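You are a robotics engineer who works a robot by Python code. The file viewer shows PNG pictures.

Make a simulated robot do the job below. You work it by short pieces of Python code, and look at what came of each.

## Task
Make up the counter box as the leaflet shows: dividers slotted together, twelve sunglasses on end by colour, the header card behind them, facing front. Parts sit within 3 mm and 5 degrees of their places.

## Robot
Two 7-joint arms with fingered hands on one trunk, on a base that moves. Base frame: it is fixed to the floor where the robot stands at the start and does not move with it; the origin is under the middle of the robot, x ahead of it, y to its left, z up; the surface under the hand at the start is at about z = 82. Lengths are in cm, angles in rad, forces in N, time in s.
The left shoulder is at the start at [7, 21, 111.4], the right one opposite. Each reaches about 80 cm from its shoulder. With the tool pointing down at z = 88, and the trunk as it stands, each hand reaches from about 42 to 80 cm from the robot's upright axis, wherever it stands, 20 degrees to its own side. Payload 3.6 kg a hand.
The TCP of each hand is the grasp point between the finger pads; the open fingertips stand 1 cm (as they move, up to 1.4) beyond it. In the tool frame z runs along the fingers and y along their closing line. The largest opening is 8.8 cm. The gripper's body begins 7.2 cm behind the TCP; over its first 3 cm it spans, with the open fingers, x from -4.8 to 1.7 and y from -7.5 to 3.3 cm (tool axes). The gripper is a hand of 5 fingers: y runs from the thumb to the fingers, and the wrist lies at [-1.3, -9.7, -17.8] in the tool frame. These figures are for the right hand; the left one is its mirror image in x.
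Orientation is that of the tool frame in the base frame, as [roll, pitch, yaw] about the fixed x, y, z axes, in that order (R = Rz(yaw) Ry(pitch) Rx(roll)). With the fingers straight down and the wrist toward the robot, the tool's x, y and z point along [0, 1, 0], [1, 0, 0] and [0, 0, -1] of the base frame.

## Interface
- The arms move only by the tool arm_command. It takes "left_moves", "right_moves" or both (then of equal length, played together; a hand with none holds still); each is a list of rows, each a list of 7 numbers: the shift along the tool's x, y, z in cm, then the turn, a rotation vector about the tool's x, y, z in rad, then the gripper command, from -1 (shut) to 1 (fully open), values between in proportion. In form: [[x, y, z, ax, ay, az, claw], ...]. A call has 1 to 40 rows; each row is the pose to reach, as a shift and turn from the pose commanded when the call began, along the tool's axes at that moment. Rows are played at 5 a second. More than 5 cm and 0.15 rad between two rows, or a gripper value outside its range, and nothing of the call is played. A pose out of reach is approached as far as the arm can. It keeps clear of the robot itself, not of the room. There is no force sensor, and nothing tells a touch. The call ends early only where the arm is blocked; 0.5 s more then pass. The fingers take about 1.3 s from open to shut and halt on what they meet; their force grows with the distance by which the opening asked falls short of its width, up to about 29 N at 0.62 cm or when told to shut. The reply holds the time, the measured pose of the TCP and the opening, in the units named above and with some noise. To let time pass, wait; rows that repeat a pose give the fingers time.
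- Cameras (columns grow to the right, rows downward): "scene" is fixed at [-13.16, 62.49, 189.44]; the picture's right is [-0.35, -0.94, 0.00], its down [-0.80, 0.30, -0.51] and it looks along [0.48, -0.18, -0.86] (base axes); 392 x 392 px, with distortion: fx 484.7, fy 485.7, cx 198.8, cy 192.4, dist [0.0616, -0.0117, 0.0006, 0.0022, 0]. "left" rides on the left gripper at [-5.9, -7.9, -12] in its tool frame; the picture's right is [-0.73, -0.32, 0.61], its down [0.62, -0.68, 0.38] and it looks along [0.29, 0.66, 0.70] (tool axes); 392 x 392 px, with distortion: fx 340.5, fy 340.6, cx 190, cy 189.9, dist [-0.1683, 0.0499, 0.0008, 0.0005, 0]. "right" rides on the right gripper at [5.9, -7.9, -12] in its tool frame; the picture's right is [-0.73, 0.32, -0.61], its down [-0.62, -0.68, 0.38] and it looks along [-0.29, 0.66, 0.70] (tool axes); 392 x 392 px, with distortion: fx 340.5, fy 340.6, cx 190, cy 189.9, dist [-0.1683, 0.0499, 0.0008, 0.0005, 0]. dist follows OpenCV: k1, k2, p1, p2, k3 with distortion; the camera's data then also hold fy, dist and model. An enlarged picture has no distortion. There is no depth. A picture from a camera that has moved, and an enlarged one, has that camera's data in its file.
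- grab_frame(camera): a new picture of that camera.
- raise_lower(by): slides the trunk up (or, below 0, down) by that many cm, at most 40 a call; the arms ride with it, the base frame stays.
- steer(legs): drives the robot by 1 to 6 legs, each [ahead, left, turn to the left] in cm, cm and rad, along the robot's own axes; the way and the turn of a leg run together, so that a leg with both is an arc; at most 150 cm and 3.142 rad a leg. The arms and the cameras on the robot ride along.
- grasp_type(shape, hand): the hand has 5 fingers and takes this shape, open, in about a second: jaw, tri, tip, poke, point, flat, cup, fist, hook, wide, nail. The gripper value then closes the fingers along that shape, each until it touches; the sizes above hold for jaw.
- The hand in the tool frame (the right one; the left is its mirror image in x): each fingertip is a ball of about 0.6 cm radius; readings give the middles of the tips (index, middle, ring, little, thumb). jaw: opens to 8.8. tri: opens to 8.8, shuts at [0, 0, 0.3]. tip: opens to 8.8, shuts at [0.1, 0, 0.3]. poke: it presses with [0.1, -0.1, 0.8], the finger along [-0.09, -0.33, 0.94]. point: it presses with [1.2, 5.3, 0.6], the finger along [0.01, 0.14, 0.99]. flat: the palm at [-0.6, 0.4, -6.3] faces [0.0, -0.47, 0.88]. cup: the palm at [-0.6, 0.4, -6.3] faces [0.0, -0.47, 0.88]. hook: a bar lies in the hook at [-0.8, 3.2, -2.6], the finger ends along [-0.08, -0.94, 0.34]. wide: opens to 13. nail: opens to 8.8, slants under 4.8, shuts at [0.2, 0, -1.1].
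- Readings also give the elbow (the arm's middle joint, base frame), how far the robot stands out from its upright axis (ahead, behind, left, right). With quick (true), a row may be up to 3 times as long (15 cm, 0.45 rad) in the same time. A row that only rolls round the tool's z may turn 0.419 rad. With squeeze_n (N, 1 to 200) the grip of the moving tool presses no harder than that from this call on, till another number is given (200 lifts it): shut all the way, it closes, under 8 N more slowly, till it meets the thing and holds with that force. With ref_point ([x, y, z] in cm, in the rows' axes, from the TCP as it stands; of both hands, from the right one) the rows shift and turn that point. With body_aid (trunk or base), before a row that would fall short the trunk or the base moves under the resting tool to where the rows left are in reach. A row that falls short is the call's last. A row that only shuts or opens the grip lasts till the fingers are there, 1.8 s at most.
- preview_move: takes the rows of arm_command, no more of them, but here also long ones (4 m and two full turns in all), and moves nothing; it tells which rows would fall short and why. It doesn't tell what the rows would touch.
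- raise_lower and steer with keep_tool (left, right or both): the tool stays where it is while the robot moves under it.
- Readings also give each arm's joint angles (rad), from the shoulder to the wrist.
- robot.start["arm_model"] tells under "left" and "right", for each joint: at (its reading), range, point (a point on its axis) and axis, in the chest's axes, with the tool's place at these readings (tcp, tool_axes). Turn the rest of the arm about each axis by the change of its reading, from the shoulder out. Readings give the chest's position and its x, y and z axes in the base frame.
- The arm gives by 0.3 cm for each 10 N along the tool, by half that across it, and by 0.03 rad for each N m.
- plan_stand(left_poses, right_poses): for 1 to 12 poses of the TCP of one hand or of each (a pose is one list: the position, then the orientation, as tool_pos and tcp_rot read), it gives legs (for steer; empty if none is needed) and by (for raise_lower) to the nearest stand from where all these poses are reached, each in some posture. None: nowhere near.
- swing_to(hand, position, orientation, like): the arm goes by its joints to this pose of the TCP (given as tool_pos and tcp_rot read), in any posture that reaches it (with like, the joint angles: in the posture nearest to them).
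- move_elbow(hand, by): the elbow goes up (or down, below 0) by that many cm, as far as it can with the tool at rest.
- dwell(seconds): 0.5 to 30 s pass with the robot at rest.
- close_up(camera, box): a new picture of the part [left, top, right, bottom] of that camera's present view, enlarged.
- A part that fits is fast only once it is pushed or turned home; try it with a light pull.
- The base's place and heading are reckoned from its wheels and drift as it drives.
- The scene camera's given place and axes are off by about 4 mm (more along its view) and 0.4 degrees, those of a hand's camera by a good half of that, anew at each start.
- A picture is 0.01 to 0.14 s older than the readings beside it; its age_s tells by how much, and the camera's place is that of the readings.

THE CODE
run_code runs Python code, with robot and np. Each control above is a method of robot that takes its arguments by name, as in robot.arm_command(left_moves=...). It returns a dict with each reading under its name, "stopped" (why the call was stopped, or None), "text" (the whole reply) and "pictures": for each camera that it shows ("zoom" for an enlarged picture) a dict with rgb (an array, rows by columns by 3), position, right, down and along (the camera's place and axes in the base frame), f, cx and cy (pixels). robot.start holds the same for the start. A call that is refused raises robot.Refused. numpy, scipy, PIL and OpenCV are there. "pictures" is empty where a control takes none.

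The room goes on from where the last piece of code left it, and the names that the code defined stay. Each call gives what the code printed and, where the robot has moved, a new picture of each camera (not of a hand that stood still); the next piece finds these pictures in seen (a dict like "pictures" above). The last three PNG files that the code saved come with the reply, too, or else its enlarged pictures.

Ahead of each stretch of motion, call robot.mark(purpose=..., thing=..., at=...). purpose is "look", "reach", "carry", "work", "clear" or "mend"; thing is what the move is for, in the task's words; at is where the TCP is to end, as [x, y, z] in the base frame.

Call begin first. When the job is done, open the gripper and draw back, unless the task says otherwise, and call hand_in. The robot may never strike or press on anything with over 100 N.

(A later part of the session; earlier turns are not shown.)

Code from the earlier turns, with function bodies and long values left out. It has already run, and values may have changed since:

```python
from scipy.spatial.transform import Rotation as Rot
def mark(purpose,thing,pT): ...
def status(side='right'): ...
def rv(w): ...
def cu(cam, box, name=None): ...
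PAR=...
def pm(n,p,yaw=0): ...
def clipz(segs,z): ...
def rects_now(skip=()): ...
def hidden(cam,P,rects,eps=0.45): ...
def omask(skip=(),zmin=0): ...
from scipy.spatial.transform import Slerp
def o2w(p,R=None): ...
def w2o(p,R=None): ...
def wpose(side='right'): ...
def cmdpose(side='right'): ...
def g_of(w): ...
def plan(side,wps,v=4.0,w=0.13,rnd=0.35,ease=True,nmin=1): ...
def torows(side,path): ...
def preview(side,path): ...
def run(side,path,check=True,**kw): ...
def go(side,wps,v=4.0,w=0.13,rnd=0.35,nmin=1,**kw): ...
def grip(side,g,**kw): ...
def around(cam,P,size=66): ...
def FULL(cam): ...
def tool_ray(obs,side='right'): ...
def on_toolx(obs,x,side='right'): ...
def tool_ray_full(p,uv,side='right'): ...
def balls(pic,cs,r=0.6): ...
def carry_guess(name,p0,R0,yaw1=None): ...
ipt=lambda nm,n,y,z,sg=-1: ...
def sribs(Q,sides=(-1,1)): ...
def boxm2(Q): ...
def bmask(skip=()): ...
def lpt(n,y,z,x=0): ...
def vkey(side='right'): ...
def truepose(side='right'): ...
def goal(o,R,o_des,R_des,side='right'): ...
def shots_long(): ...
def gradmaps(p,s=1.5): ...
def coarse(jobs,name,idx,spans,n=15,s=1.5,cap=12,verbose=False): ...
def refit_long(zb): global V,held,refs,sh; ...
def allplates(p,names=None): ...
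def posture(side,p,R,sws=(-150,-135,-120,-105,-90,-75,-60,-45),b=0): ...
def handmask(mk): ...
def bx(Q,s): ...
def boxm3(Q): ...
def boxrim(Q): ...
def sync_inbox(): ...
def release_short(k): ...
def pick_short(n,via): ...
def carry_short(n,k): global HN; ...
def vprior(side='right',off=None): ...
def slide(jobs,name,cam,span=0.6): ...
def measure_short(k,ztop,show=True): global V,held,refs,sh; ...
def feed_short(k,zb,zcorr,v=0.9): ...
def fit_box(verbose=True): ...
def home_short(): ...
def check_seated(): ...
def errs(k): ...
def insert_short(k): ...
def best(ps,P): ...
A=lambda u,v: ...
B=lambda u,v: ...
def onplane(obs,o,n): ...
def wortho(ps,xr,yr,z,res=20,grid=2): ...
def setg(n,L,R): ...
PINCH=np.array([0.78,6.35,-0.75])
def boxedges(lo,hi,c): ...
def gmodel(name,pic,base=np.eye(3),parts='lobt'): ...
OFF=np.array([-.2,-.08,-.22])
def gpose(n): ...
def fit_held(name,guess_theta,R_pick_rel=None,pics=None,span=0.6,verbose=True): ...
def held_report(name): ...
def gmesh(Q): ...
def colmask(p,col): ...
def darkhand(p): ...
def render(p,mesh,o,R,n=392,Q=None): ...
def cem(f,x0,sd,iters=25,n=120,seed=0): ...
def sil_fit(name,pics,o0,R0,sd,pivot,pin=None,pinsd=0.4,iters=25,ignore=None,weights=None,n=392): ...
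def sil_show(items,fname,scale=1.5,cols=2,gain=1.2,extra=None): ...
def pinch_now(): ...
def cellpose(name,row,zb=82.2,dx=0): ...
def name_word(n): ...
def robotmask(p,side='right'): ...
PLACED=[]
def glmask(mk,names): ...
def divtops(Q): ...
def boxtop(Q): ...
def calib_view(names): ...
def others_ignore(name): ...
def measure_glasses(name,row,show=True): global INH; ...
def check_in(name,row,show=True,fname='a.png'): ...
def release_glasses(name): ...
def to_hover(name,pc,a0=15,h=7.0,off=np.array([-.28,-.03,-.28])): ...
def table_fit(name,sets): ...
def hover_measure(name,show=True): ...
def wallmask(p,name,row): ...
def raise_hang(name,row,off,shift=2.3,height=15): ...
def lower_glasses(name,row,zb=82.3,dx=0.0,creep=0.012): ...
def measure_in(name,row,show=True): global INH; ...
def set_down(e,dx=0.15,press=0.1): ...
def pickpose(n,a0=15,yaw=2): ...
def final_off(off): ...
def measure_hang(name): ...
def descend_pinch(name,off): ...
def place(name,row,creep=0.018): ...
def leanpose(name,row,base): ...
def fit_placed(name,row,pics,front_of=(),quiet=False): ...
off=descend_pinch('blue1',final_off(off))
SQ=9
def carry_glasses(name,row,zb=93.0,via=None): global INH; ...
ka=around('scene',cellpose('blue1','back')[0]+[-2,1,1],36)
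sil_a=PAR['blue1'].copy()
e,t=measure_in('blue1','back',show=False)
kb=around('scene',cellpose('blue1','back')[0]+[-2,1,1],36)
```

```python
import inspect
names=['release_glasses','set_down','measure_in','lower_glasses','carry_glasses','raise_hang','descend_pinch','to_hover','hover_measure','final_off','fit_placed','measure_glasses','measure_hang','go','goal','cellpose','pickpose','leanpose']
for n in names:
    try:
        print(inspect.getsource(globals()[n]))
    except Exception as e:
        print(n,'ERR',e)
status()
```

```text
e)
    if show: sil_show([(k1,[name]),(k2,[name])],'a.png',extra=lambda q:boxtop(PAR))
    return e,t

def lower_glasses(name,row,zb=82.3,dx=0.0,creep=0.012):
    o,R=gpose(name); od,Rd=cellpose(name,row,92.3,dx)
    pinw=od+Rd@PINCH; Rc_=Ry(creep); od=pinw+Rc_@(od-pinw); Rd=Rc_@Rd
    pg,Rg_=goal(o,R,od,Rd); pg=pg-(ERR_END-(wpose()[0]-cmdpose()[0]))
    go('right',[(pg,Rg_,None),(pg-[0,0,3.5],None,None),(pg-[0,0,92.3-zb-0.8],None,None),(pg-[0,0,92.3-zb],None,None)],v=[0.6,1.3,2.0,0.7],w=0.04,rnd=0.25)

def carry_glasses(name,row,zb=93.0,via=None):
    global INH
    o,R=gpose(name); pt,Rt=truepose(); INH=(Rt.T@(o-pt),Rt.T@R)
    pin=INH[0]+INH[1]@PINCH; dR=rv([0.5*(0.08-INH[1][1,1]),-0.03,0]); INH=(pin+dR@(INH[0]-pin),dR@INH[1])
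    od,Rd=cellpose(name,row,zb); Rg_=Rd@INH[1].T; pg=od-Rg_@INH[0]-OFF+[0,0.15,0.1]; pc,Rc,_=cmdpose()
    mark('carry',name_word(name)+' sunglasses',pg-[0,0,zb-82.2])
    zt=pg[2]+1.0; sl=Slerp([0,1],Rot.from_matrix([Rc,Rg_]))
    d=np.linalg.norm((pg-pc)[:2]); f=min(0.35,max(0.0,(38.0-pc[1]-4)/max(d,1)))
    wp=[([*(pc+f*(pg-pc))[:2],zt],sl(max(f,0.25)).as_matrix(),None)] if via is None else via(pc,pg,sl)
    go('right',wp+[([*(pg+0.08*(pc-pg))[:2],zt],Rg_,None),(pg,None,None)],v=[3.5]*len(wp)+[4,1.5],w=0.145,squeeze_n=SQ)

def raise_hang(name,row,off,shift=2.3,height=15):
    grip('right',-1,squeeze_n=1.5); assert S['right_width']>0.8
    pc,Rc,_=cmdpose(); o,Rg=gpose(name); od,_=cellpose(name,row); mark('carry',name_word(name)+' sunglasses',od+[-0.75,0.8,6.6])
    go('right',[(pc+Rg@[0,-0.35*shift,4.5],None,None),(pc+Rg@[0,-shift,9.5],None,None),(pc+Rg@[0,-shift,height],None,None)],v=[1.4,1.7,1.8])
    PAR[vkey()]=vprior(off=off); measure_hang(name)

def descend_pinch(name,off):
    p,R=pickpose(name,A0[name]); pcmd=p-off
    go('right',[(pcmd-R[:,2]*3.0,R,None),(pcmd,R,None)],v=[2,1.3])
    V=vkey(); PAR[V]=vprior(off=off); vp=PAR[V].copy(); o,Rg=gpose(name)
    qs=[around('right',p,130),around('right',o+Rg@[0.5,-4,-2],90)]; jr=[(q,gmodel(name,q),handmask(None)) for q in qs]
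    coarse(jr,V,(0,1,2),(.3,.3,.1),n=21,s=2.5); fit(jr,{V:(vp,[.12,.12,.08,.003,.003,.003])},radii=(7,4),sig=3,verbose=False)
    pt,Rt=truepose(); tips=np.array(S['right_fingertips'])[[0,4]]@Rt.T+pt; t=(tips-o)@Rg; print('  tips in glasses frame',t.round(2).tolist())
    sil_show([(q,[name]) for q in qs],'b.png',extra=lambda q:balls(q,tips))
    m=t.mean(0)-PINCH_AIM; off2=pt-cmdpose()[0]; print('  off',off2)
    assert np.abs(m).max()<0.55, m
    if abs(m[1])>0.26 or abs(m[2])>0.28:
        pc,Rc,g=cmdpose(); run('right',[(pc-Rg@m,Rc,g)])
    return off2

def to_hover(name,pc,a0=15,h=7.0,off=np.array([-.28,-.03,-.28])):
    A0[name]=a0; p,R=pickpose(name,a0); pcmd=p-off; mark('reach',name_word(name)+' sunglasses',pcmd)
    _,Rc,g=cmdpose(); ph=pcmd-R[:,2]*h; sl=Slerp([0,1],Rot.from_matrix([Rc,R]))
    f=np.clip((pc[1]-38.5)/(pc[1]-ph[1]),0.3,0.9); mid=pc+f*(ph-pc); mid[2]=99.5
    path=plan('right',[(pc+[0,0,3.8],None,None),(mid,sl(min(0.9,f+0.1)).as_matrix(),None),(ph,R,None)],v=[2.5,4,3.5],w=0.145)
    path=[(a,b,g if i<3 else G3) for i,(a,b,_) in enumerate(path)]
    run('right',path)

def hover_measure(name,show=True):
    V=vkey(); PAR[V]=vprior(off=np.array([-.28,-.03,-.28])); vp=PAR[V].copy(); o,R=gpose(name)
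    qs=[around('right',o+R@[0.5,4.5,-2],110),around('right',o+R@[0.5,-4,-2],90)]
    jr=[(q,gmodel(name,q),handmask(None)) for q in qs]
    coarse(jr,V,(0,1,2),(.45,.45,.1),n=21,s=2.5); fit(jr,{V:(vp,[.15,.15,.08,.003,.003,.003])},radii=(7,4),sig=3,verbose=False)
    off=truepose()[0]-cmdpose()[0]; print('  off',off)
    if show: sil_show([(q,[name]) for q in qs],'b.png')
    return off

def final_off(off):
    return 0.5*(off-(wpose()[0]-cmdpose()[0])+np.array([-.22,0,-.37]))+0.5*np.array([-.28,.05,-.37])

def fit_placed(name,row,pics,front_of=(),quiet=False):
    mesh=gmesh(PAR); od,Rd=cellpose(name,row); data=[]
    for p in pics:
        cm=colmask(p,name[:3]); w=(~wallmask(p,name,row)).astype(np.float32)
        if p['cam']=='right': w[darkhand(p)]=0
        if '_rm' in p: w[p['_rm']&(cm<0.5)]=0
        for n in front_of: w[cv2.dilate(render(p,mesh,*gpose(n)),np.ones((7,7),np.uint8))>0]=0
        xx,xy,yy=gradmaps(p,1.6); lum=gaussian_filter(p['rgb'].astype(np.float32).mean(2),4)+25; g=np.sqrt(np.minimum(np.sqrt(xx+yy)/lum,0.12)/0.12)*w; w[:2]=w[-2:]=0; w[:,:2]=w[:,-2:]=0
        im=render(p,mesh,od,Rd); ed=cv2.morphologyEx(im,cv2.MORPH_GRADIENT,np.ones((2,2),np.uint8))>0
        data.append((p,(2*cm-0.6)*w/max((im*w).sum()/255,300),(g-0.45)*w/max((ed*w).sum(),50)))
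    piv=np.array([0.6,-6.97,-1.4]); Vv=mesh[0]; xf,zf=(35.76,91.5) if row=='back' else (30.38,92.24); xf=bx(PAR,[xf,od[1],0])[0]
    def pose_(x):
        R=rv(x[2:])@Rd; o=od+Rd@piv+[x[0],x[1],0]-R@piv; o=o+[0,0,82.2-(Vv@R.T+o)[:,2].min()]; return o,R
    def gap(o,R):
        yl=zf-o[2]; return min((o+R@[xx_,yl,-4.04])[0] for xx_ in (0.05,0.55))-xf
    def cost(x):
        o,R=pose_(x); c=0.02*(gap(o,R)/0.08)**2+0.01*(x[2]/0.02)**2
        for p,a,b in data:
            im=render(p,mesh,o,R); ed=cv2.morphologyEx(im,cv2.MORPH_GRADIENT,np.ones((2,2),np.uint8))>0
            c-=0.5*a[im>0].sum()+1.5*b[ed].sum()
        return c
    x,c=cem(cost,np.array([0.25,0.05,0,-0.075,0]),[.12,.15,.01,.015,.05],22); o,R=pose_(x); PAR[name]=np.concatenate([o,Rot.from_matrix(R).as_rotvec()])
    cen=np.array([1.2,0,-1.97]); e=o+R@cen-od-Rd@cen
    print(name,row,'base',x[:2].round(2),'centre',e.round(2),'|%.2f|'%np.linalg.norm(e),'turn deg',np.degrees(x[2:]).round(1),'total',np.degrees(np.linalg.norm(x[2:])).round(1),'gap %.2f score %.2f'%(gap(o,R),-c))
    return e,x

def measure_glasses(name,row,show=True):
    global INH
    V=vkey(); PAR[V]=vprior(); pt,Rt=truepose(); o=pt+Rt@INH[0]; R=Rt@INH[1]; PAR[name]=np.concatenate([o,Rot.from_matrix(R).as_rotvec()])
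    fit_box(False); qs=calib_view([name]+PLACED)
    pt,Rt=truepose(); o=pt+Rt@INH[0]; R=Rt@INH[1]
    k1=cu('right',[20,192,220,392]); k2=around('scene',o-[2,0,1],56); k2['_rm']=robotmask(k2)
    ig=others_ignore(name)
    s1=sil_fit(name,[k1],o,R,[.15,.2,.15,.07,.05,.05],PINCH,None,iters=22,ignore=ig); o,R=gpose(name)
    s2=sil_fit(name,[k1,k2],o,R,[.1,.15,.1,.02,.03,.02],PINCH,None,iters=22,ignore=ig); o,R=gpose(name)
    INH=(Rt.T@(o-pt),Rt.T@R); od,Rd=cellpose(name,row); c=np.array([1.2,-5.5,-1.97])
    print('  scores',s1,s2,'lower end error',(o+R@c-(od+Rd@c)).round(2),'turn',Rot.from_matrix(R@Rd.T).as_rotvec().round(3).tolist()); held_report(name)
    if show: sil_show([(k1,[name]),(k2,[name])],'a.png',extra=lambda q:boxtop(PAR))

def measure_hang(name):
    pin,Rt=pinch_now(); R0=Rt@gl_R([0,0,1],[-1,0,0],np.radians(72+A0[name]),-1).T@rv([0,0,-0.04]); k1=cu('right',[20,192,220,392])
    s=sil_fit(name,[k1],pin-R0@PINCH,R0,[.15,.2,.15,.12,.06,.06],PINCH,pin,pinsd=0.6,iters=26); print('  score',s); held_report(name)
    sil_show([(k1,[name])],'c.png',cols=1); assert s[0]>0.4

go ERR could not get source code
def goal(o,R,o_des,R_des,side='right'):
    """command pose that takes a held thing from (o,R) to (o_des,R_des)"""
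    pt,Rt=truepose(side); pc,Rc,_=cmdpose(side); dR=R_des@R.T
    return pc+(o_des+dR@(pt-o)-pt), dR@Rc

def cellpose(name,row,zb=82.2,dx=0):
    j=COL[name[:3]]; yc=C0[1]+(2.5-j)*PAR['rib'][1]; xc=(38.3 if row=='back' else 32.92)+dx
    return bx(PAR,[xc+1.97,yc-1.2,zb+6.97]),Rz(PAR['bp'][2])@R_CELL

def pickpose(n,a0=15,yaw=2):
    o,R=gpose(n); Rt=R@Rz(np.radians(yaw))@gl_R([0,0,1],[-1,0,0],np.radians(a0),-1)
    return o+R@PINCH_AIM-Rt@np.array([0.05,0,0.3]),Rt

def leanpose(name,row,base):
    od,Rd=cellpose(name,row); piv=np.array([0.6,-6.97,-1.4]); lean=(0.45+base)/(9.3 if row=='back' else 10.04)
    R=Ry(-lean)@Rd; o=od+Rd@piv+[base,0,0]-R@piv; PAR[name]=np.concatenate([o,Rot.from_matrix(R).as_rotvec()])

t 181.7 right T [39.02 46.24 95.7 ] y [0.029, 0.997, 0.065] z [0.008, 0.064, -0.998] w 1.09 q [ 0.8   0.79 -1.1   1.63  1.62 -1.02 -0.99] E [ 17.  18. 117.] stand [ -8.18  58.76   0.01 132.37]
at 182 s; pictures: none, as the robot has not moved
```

```python
def lean_on(name,t,e,row,keep=0.08):
    """tilt the held pair about its foot to just short of its resting lean"""
    lean=(0.45+e[0])/(9.3 if row=='back' else 10.04); top=e[0]-13.3*lean+keep
    d=np.array([top-t[0],e[1]*0.3-t[1],0.0]); pc,Rc,_=cmdpose()
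    dR=rv([-d[1]/13.3,d[0]/13.3,0])
    print('  lean move',d.round(2))
    run('right',[(pc+d*f,rv(np.array([-d[1]/13.3,d[0]/13.3,0])*f)@Rc,-1) for f in (0.25,0.55,0.85,1.0)])
mark('carry','blue sunglasses',cmdpose()[0]+[-0.9,-0.15,0])
lean_on('blue1',np.array([0.27,0.13,-0.09]),np.array([0.15,-0.08,-0.08]),'back')
e,t=measure_in('blue1','back')
```

```text
lean move [-0.9  -0.15  0.  ]
t 183.1 rows 4 at [38.88, 45.81, 95.48] err [-0.14, -0.12, -0.29] rot [0.004, -0.001, -0.005] w 1.09 q [0.77, 0.84, -1.12, 1.72, 1.58, -0.93, -1.0]
  view [0.01, -0.116, -0.223, -0.003, 0.001, -0.001] 3
  scores [0.36, 0.18] foot error [-0.17 -0.25 -0.09] top error [-0.57  0.07 -0.11] turn [-0.024, -0.029, 0.012]
  tips in glasses frame [[1.65, 6.07, -0.9], [-0.21, 5.99, -0.83]] long axis [-0.029, 0.024, 0.999] in tool [-0.046, 0.098, -0.994] normal in tool [0.038, 0.995, 0.096]
at 183 s; pictures: scene, right, a.png
```

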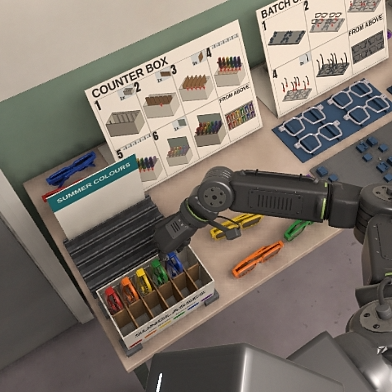

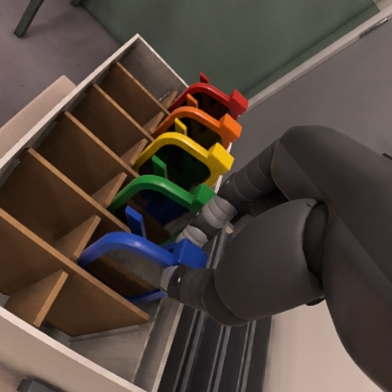

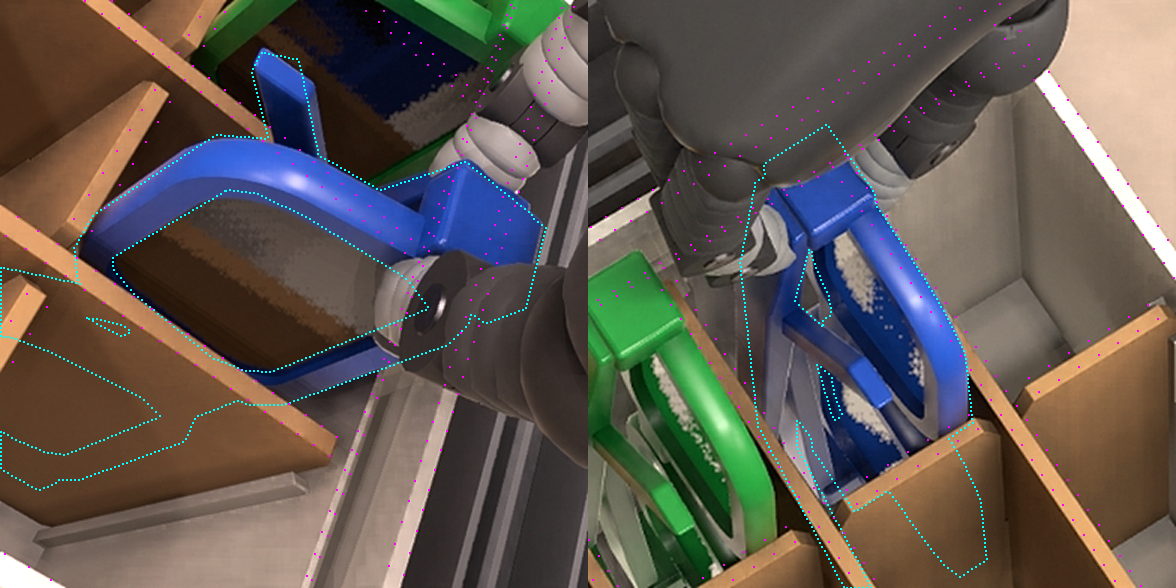

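```python
pc=release_glasses('blue1')
to_hover('purple2',pc)
e,x=fit_placed('blue1','back',[around('scene',gpose('blue1')[0]+[-1.5,1,2],36)],front_of=('green1',))
pic=around('scene',[37.5,51.5,92],100)
off=hover_measure('purple2')
sil_show([(around('scene',gpose('blue1')[0]+[-1.5,1,2],36),['blue1']),(pic,[])],'a.png',extra=lambda q:boxtop(PAR))
```

```text
t 184.7 rows 1 at [38.79, 45.82, 95.37] err [-0.23, -0.11, -0.4] rot [0.004, -0.001, -0.005] w 2.36 q [0.77, 0.84, -1.12, 1.72, 1.58, -0.93, -1.0]
t 188.8 rows 14 at [41.67, 18.29, 92.06] err [-0.34, 0.01, -0.42] rot [0.001, -0.0, 0.004] w 3.01 q [0.43, 1.18, -0.91, 1.77, 0.43, -0.85, 0.76]
blue1 back base [-0.14 -0.07] centre [-0.42  0.01 -0.03] |0.43| turn deg [-0.8 -2.2  1.2] total 2.6 gap -0.03 score 0.79
  off [-0.35  0.22 -0.49]
at 189 s; pictures: scene, right, b.png, a.png
```

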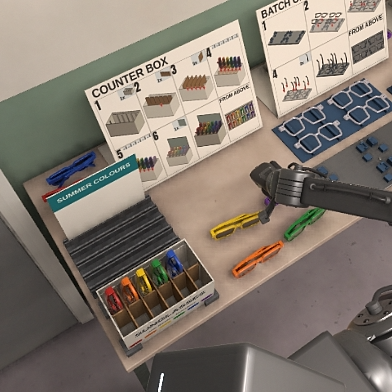

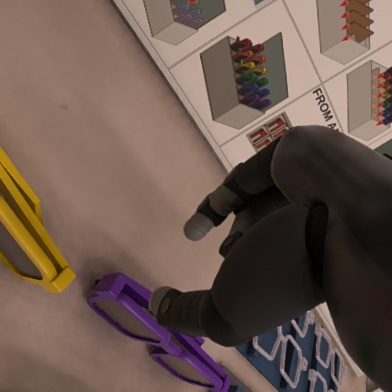

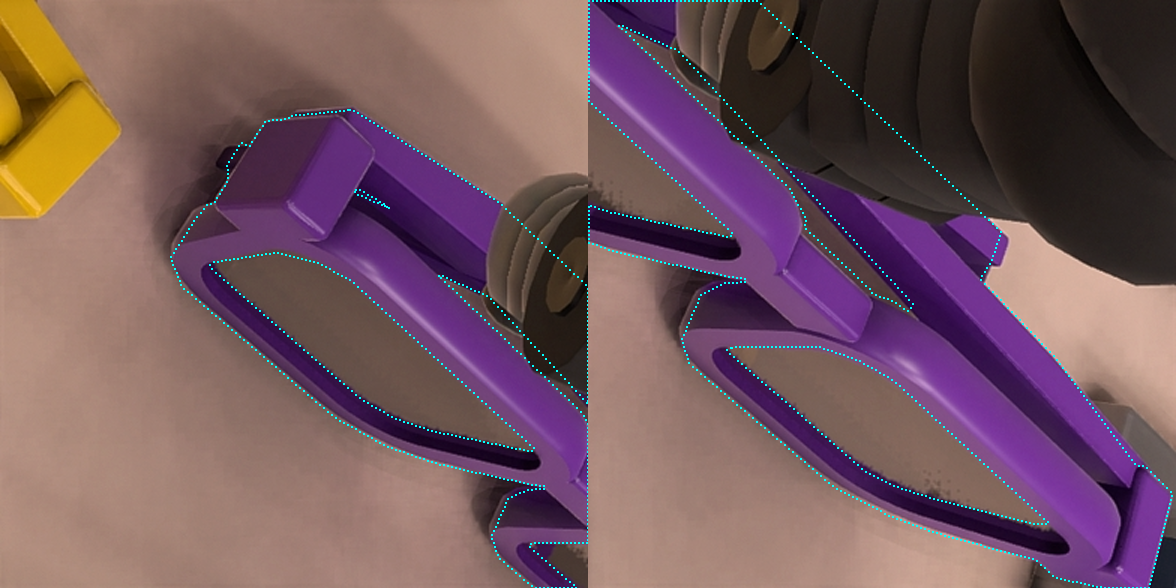

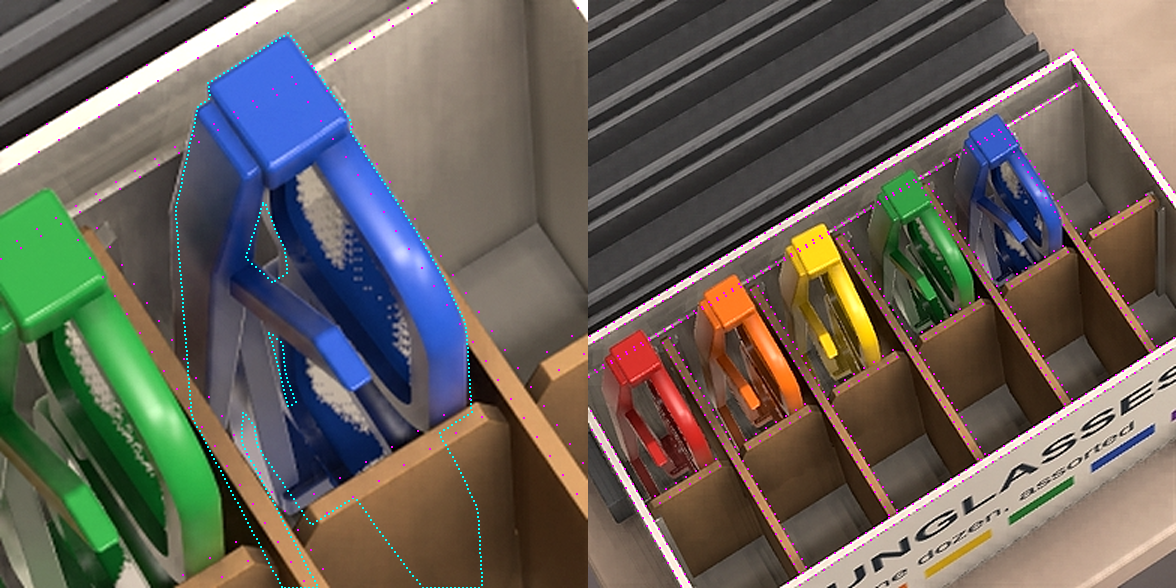

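```python
off=descend_pinch('purple2',final_off(off))
raise_hang('purple2','back',off)
```

```text
t 190.4 rows 6 at [41.85, 16.21, 85.42] err [-0.21, -0.1, -0.42] rot [0.001, -0.0, 0.004] w 3.01 q [0.38, 1.06, -0.93, 1.53, 0.35, -0.68, 0.75]
  tips in glasses frame [[2.76, 6.16, -0.8], [-1.33, 6.07, -0.75]]
  off [-0.26  0.07 -0.49]
t 191.8 rows 1 at [41.84, 16.2, 85.43] err [-0.21, -0.11, -0.41] rot [0.001, -0.0, 0.004] w 1.58 q [0.38, 1.06, -0.93, 1.53, 0.35, -0.68, 0.75]
t 194.5 rows 11 at [41.81, 13.79, 100.51] err [-0.22, -0.22, -0.33] rot [0.001, -0.0, 0.004] w 1.52 q [0.5, 1.37, -0.83, 1.85, 0.71, -0.86, 0.61]
  score [0.58]
  tips in glasses frame [[1.93, 6.52, -0.83], [-0.51, 6.49, -0.68]] long axis [0.055, 0.263, 0.963] in tool [0.004, 0.065, -0.998] normal in tool [-0.007, 0.998, 0.065]
at 194 s; pictures: scene, right, b.png, c.png
```

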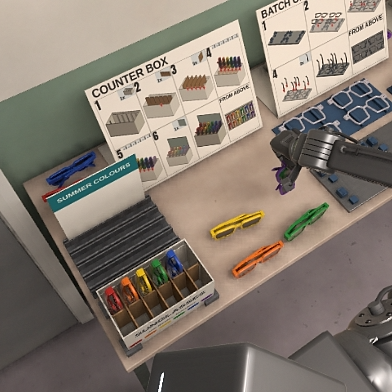

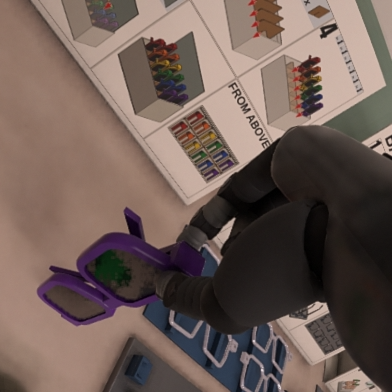

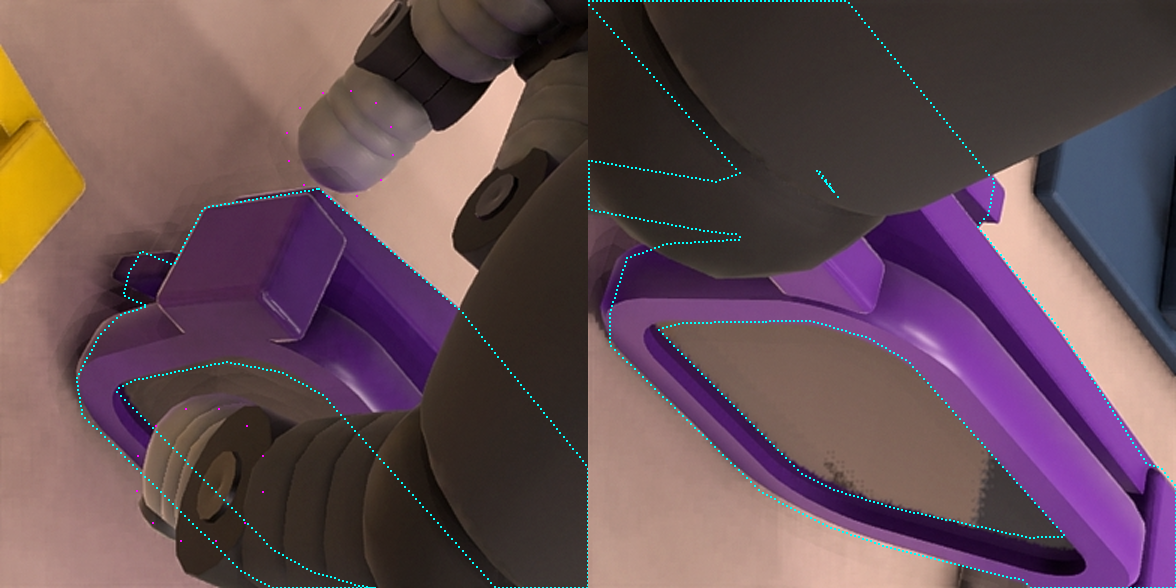

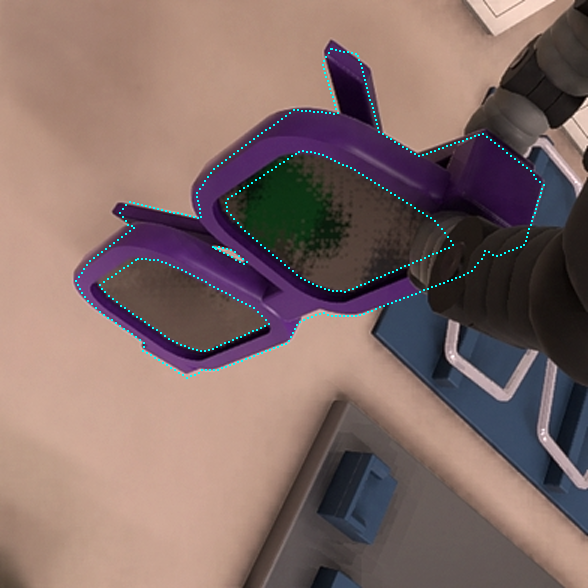

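```python
def carry_glasses(name,row,zb=93.0,via=None,creep=0.008):
    global INH
    o,R=gpose(name); pt,Rt=truepose(); INH=(Rt.T@(o-pt),Rt.T@R)
    pin=INH[0]+INH[1]@PINCH; dR=rv([0.5*(0.08-INH[1][1,1]),-creep,0]); INH=(pin+dR@(INH[0]-pin),dR@INH[1])
    od,Rd=cellpose(name,row,zb); Rg_=Rd@INH[1].T; pg=od-Rg_@INH[0]-OFF+[0,0.15,0.1]; pc,Rc,_=cmdpose()
    mark('carry',name_word(name)+' sunglasses',pg-[0,0,zb-82.2])
    zt=pg[2]+1.0; sl=Slerp([0,1],Rot.from_matrix([Rc,Rg_]))
    d=np.linalg.norm((pg-pc)[:2]); f=min(0.35,max(0.0,(38.0-pc[1]-4)/max(d,1)))
    wp=[([*(pc+f*(pg-pc))[:2],zt],sl(max(f,0.25)).as_matrix(),None)] if via is None else via(pc,pg,sl)
    last=np.array(wp[-1][0]) if via is not None else pc
    go('right',wp+[([*(pg+0.08*(last-pg))[:2],zt],Rg_,None),(pg,None,None)],v=[3.5]*len(wp)+[4,1.5],w=0.145,squeeze_n=SQ)
carry_glasses('purple2','back')
measure_glasses('purple2','back')
```

```text
t 198.2 rows 14 at [39.51, 42.26, 106.69] err [-0.18, -0.14, -0.31] rot [0.001, -0.002, -0.002] w 1.07 q [0.95, 0.93, -1.01, 1.77, 1.79, -1.22, -0.92]
  view [-0.049, -0.085, -0.065, -0.002, 0.001, -0.001] 2
  scores [0.64] [0.61, 0.62] lower end error [ 0.18 -0.33 11.05] turn [-0.024, -0.011, 0.03]
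  tips in glasses frame [[1.71, 6.25, -0.94], [-0.22, 6.17, -0.81]] long axis [-0.011, 0.024, 1.0] in tool [0.023, 0.095, -0.995] normal in tool [0.024, 0.995, 0.096]
at 198 s; pictures: scene, right, a.png
```

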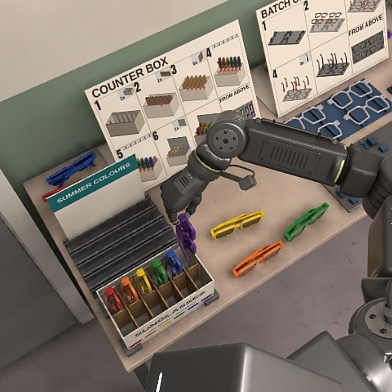

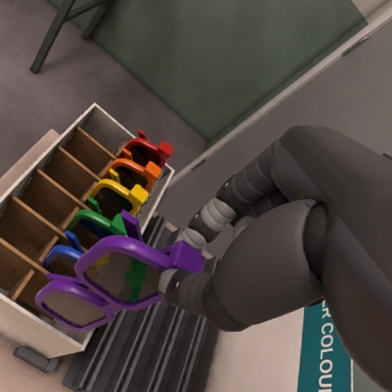

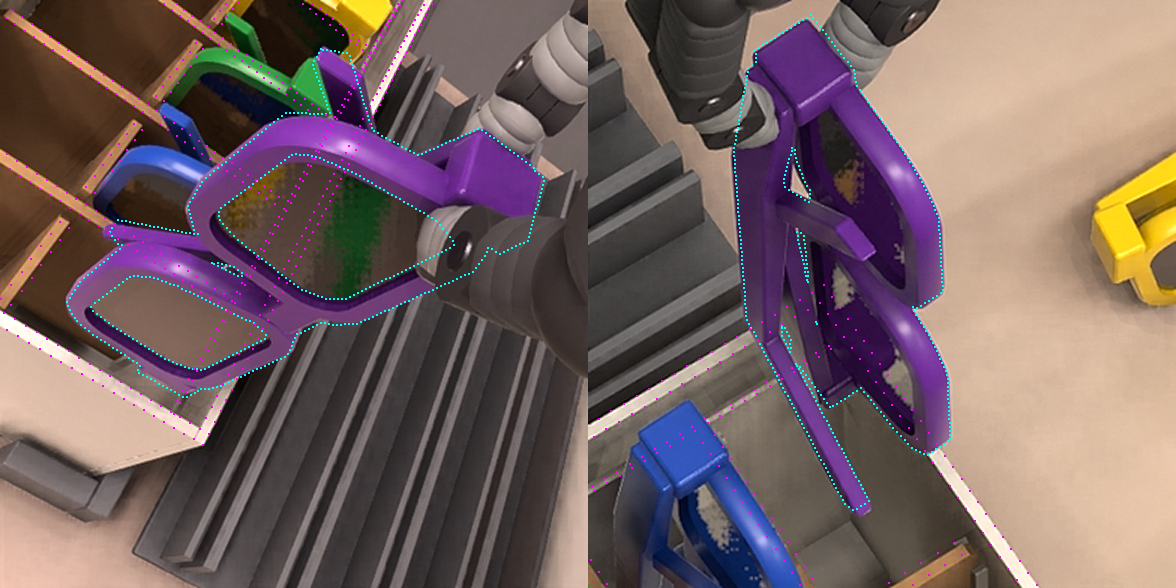

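```python
lower_glasses('purple2','back',zb=82.35,dx=0.1,creep=0)
e,t=measure_in('purple2','back')
```

```text
t 200.7 rows 10 at [39.57, 42.3, 95.73] err [-0.11, -0.11, -0.26] rot [0.0, -0.003, 0.002] w 1.00 q [0.78, 0.86, -1.08, 1.6, 1.75, -1.05, -1.13]
  view [-0.013, -0.108, -0.011, -0.001, 0.0, 0.0] 2
  scores [0.34, 0.18] foot error [-0.21  0.04 -0.03] top error [-0.12 -0.08 -0.03] turn [0.009, 0.006, -0.076]
  tips in glasses frame [[1.77, 6.4, -0.8], [-0.12, 6.36, -0.68]] long axis [0.005, -0.009, 1.0] in tool [0.015, 0.087, -0.996] normal in tool [-0.055, 0.995, 0.086]
at 201 s; pictures: scene, right, a.png
```

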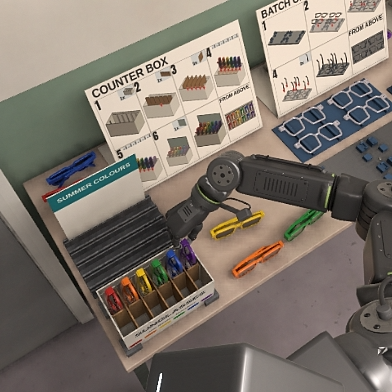

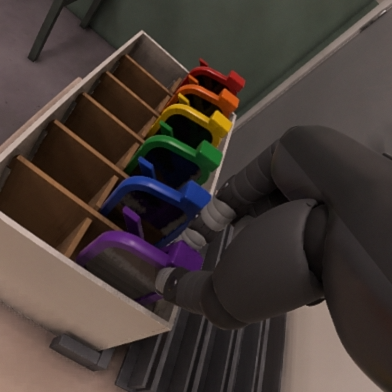

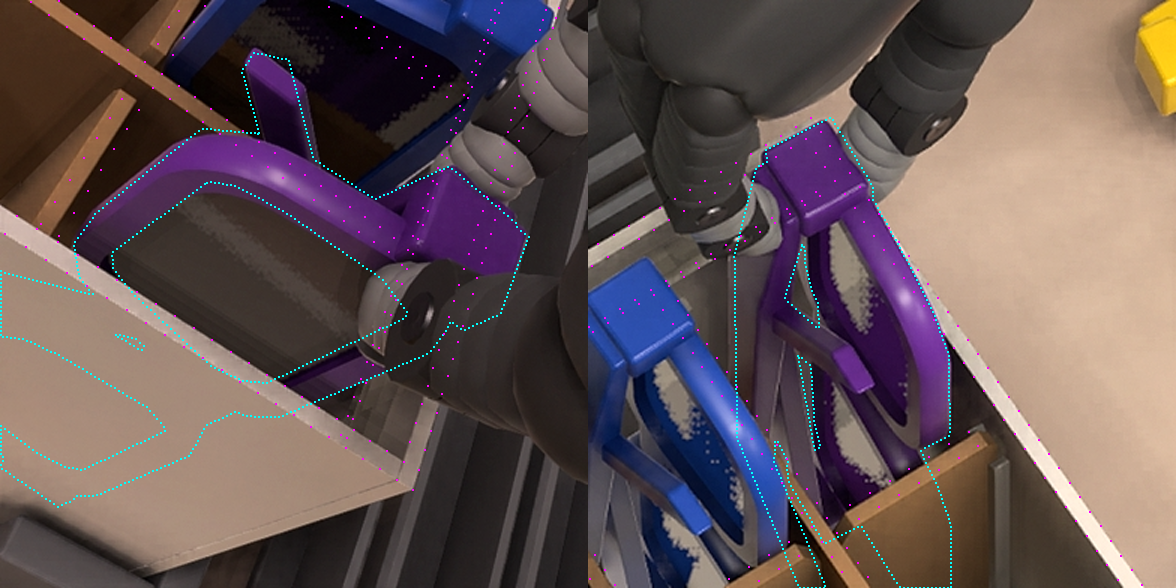

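```python
def measure_in2(name,row,show=True,INH0=None):
    """in-hand pose from the hand camera, place from the scene camera"""
    global INH
    V=vkey(); PAR[V]=vprior(); I0=INH if INH0 is None else INH0
    pt,Rt=truepose(); o=pt+Rt@I0[0]; R=Rt@I0[1]; PAR[name]=np.concatenate([o,Rot.from_matrix(R).as_rotvec()])
    k1=cu('right',[60,192,220,352]); k2=around('scene',o+[-2,0,3],46); k2['_rm']=robotmask(k2)
    oi=others_ignore(name); ig=lambda p:oi(p)*(~wallmask(p,name,row))
    od,Rd=cellpose(name,row); c=np.array([0.6,-6.97,-0.7]); out=[]; tl=[]
    for k in (k1,k2):
        s=sil_fit(name,[k],o,R,[.12,.12,.1,.02,.02,.02],PINCH,None,iters=24,ignore=ig); o1,R1=gpose(name)
        e=o1+R1@c-(od+Rd@c); t=o1+R1@PINCH-(od+Rd@PINCH)
        print(' ',k['cam'],s,'foot',e.round(2),'top',t.round(2),'turn',Rot.from_matrix(R1@Rd.T).as_rotvec().round(3).tolist()); held_report(name); out.append((o1,R1))
        sil_show([(k,[name])],'a.png' if k is k1 else 'b.png',extra=lambda q:boxtop(PAR),cols=1)
    return out
out=measure_in2('purple2','back')
```

```text
right [0.33] foot [-0.22  0.15  0.2 ] top [-0.17 -0.09  0.2 ] turn [0.018, 0.004, -0.053]
  tips in glasses frame [[1.9, 6.17, -0.72], [0.01, 6.15, -0.65]] long axis [0.003, -0.019, 1.0] in tool [0.017, 0.078, -0.997] normal in tool [-0.032, 0.997, 0.077]
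  scene [0.27] foot [ 1.32 -2.3   0.02] top [-0.02 -0.4  -0.21] turn [-0.132, -0.118, -0.206]
  tips in glasses frame [[2.13, 6.81, -1.06], [0.29, 6.5, -0.73]] long axis [-0.103, 0.142, 0.984] in tool [0.127, 0.233, -0.964] normal in tool [-0.193, 0.959, 0.207]
at 201 s; pictures: a.png, b.png
```

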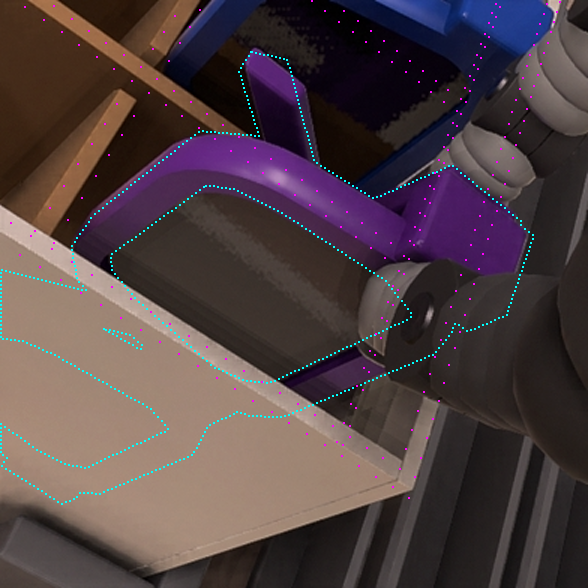

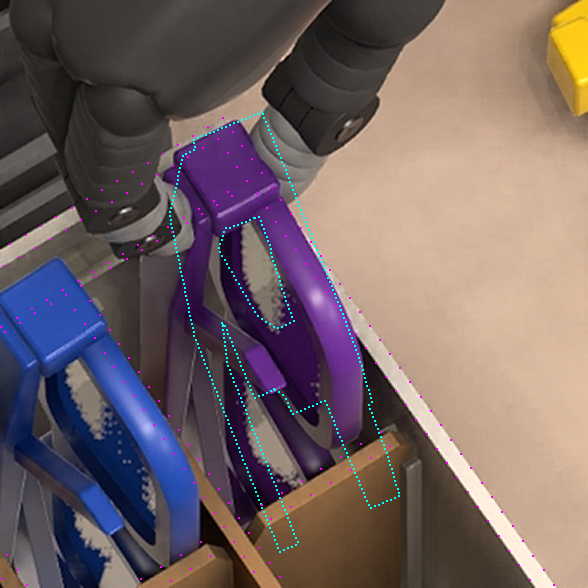

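```python
pc,Rc,_=cmdpose()
d=np.array([0.33,0.08,0.0]); dR=rv([-0.008,0,0.06])
run('right',[(pc+d*0.6+[0,0,0.05],rv([-0.005,0,0.04])@Rc,-1),(pc+d,dR@Rc,-1),(pc+d-[0,0,0.1],dR@Rc,-1)])
e,t=measure_in('purple2','back')
```

```text
t 201.6 rows 3 at [39.97, 42.45, 95.66] err [-0.04, -0.03, -0.23] rot [0.008, -0.002, -0.002] w 1.00 q [0.8, 0.83, -1.08, 1.55, 1.77, -1.1, -1.19]
  view [0.024, 0.001, 0.041, 0.001, -0.0, -0.0] 2
  scores [0.34, 0.18] foot error [ 0.2   0.11 -0.04] top error [ 0.24  0.06 -0.04] turn [0.004, 0.003, -0.002]
  tips in glasses frame [[1.86, 6.41, -0.75], [-0.03, 6.37, -0.67]] long axis [0.003, -0.004, 1.0] in tool [0.018, 0.089, -0.996] normal in tool [-0.038, 0.995, 0.089]
at 202 s; pictures: scene, right, a.png
```

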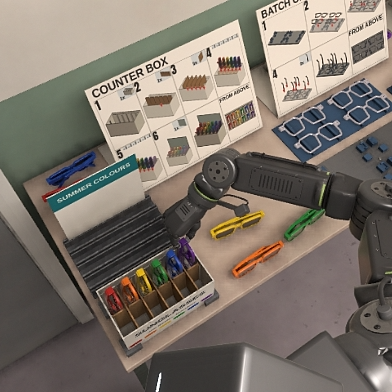

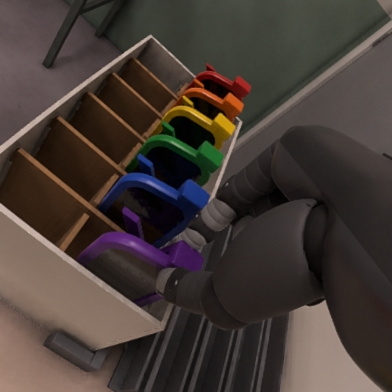

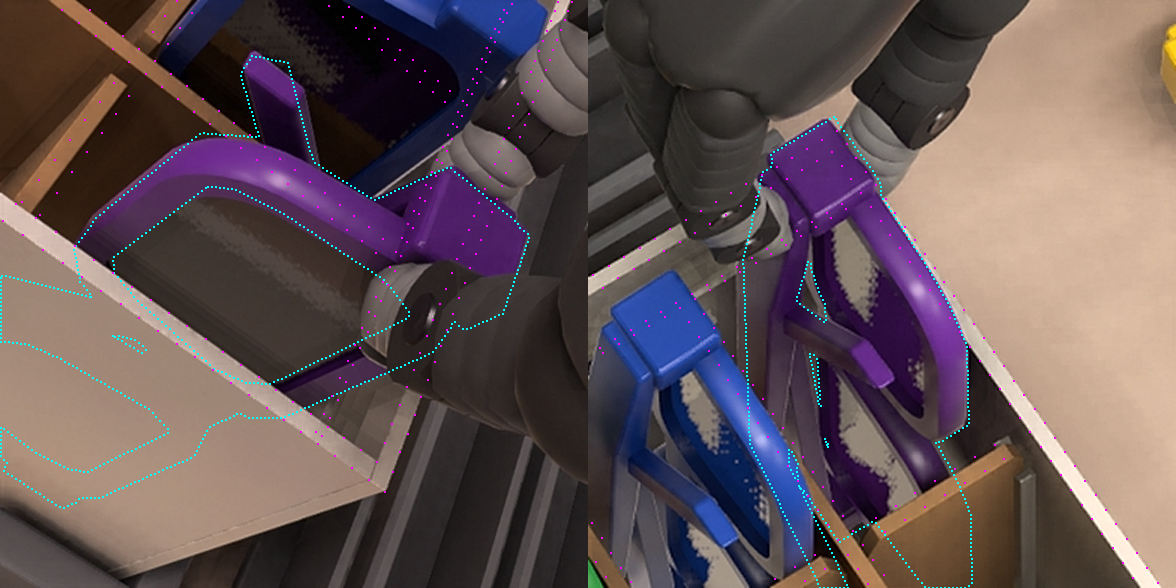

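```python
pc=release_glasses('purple2')
o=gpose('purple2')[0]
V=vkey(); calib_view(PLACED)
k1=cu('right',[40,192,220,372]); k2=around('scene',o+[-2,0,3],46); k2['_rm']=robotmask(k2)
e,x=fit_placed('purple2','back',[k1,k2],front_of=('blue1',))
sil_show([(k1,['purple2']),(k2,['purple2'])],'a.png',extra=lambda q:boxtop(PAR))
```

```text
t 203.2 rows 1 at [39.88, 42.23, 95.68] err [-0.13, -0.26, -0.21] rot [0.008, -0.004, -0.002] w 2.10 q [0.8, 0.83, -1.08, 1.55, 1.77, -1.1, -1.19]
  view [0.044, -0.218, -0.043, -0.002, -0.0, -0.001] 2
purple2 back base [0.23 0.11] centre [-0.21  0.28 -0.06] |0.36| turn deg [-1.  -4.  -3.4] total 5.3 gap 0.04 score 2.11
at 203 s; pictures: scene, right, a.png
```

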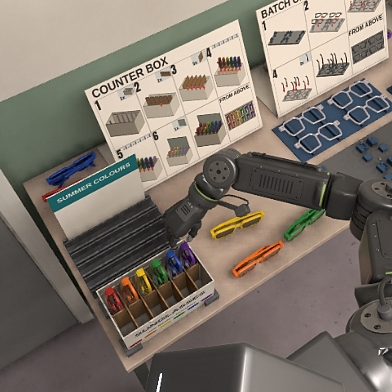

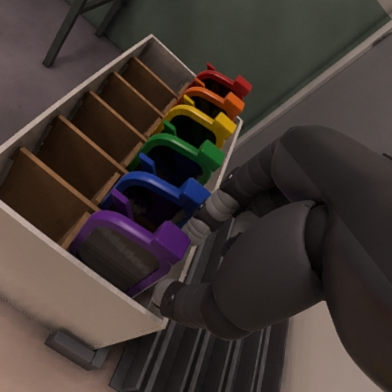

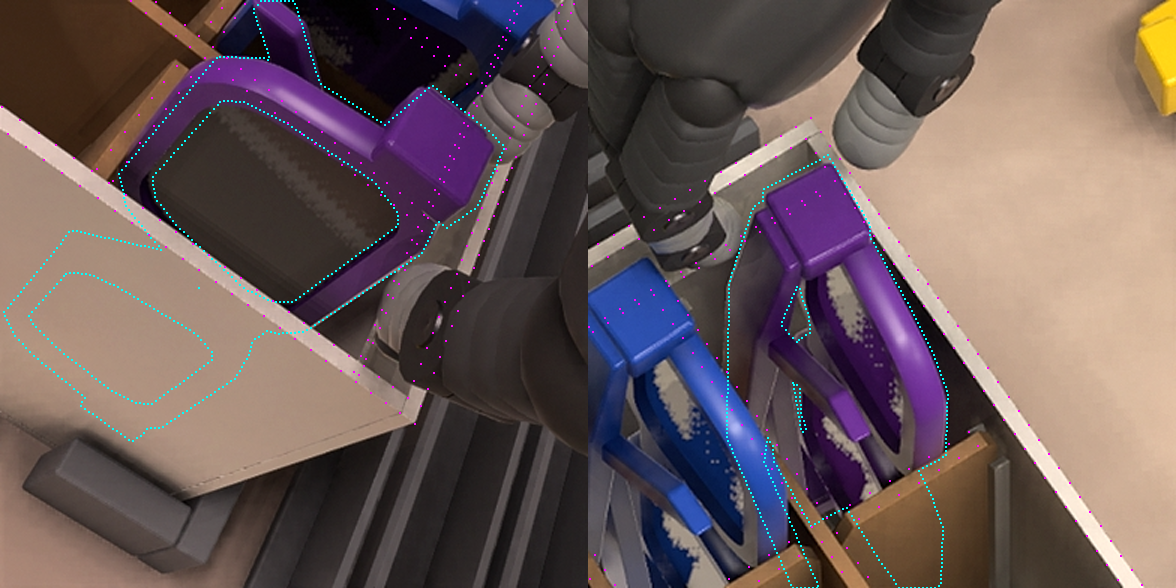

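```python
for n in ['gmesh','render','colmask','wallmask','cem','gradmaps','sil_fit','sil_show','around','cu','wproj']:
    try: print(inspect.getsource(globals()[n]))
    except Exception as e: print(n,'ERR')
mesh=gmesh(PAR); print([type(m) for m in mesh],mesh[0].shape,len(mesh[1]))
k2=around('scene',gpose('purple2')[0]+[-1.5,1,2],36); k2['_rm']=robotmask(k2)
e,x=fit_placed('purple2','back',[k2],front_of=('blue1',))
sil_show([(k2,['purple2'])],'a.png',extra=lambda q:boxtop(PAR),cols=1)
```

```text
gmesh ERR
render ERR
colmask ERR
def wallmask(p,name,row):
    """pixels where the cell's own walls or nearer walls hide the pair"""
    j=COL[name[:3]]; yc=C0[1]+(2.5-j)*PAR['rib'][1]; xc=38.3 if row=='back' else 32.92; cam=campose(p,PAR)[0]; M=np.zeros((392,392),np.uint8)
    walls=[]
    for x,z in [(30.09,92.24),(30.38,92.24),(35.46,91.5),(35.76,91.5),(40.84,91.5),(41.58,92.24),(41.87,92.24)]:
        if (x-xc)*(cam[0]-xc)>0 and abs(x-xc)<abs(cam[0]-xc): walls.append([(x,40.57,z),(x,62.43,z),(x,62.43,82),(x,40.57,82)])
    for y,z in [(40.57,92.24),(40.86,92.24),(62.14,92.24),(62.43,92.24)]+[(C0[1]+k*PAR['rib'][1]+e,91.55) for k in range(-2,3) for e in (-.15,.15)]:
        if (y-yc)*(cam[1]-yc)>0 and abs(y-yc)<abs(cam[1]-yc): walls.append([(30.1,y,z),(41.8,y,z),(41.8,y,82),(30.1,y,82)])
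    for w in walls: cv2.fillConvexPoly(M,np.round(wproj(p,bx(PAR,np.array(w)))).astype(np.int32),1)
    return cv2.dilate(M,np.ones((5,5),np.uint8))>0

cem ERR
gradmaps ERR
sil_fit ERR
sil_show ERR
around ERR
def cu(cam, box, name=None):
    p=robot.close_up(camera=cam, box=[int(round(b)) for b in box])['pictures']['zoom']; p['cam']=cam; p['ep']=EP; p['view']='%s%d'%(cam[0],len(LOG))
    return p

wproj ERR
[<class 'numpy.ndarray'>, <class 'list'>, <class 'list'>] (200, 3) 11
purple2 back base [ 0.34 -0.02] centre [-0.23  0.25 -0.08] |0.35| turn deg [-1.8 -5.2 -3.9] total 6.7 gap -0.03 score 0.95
at 203 s; pictures: a.png
```

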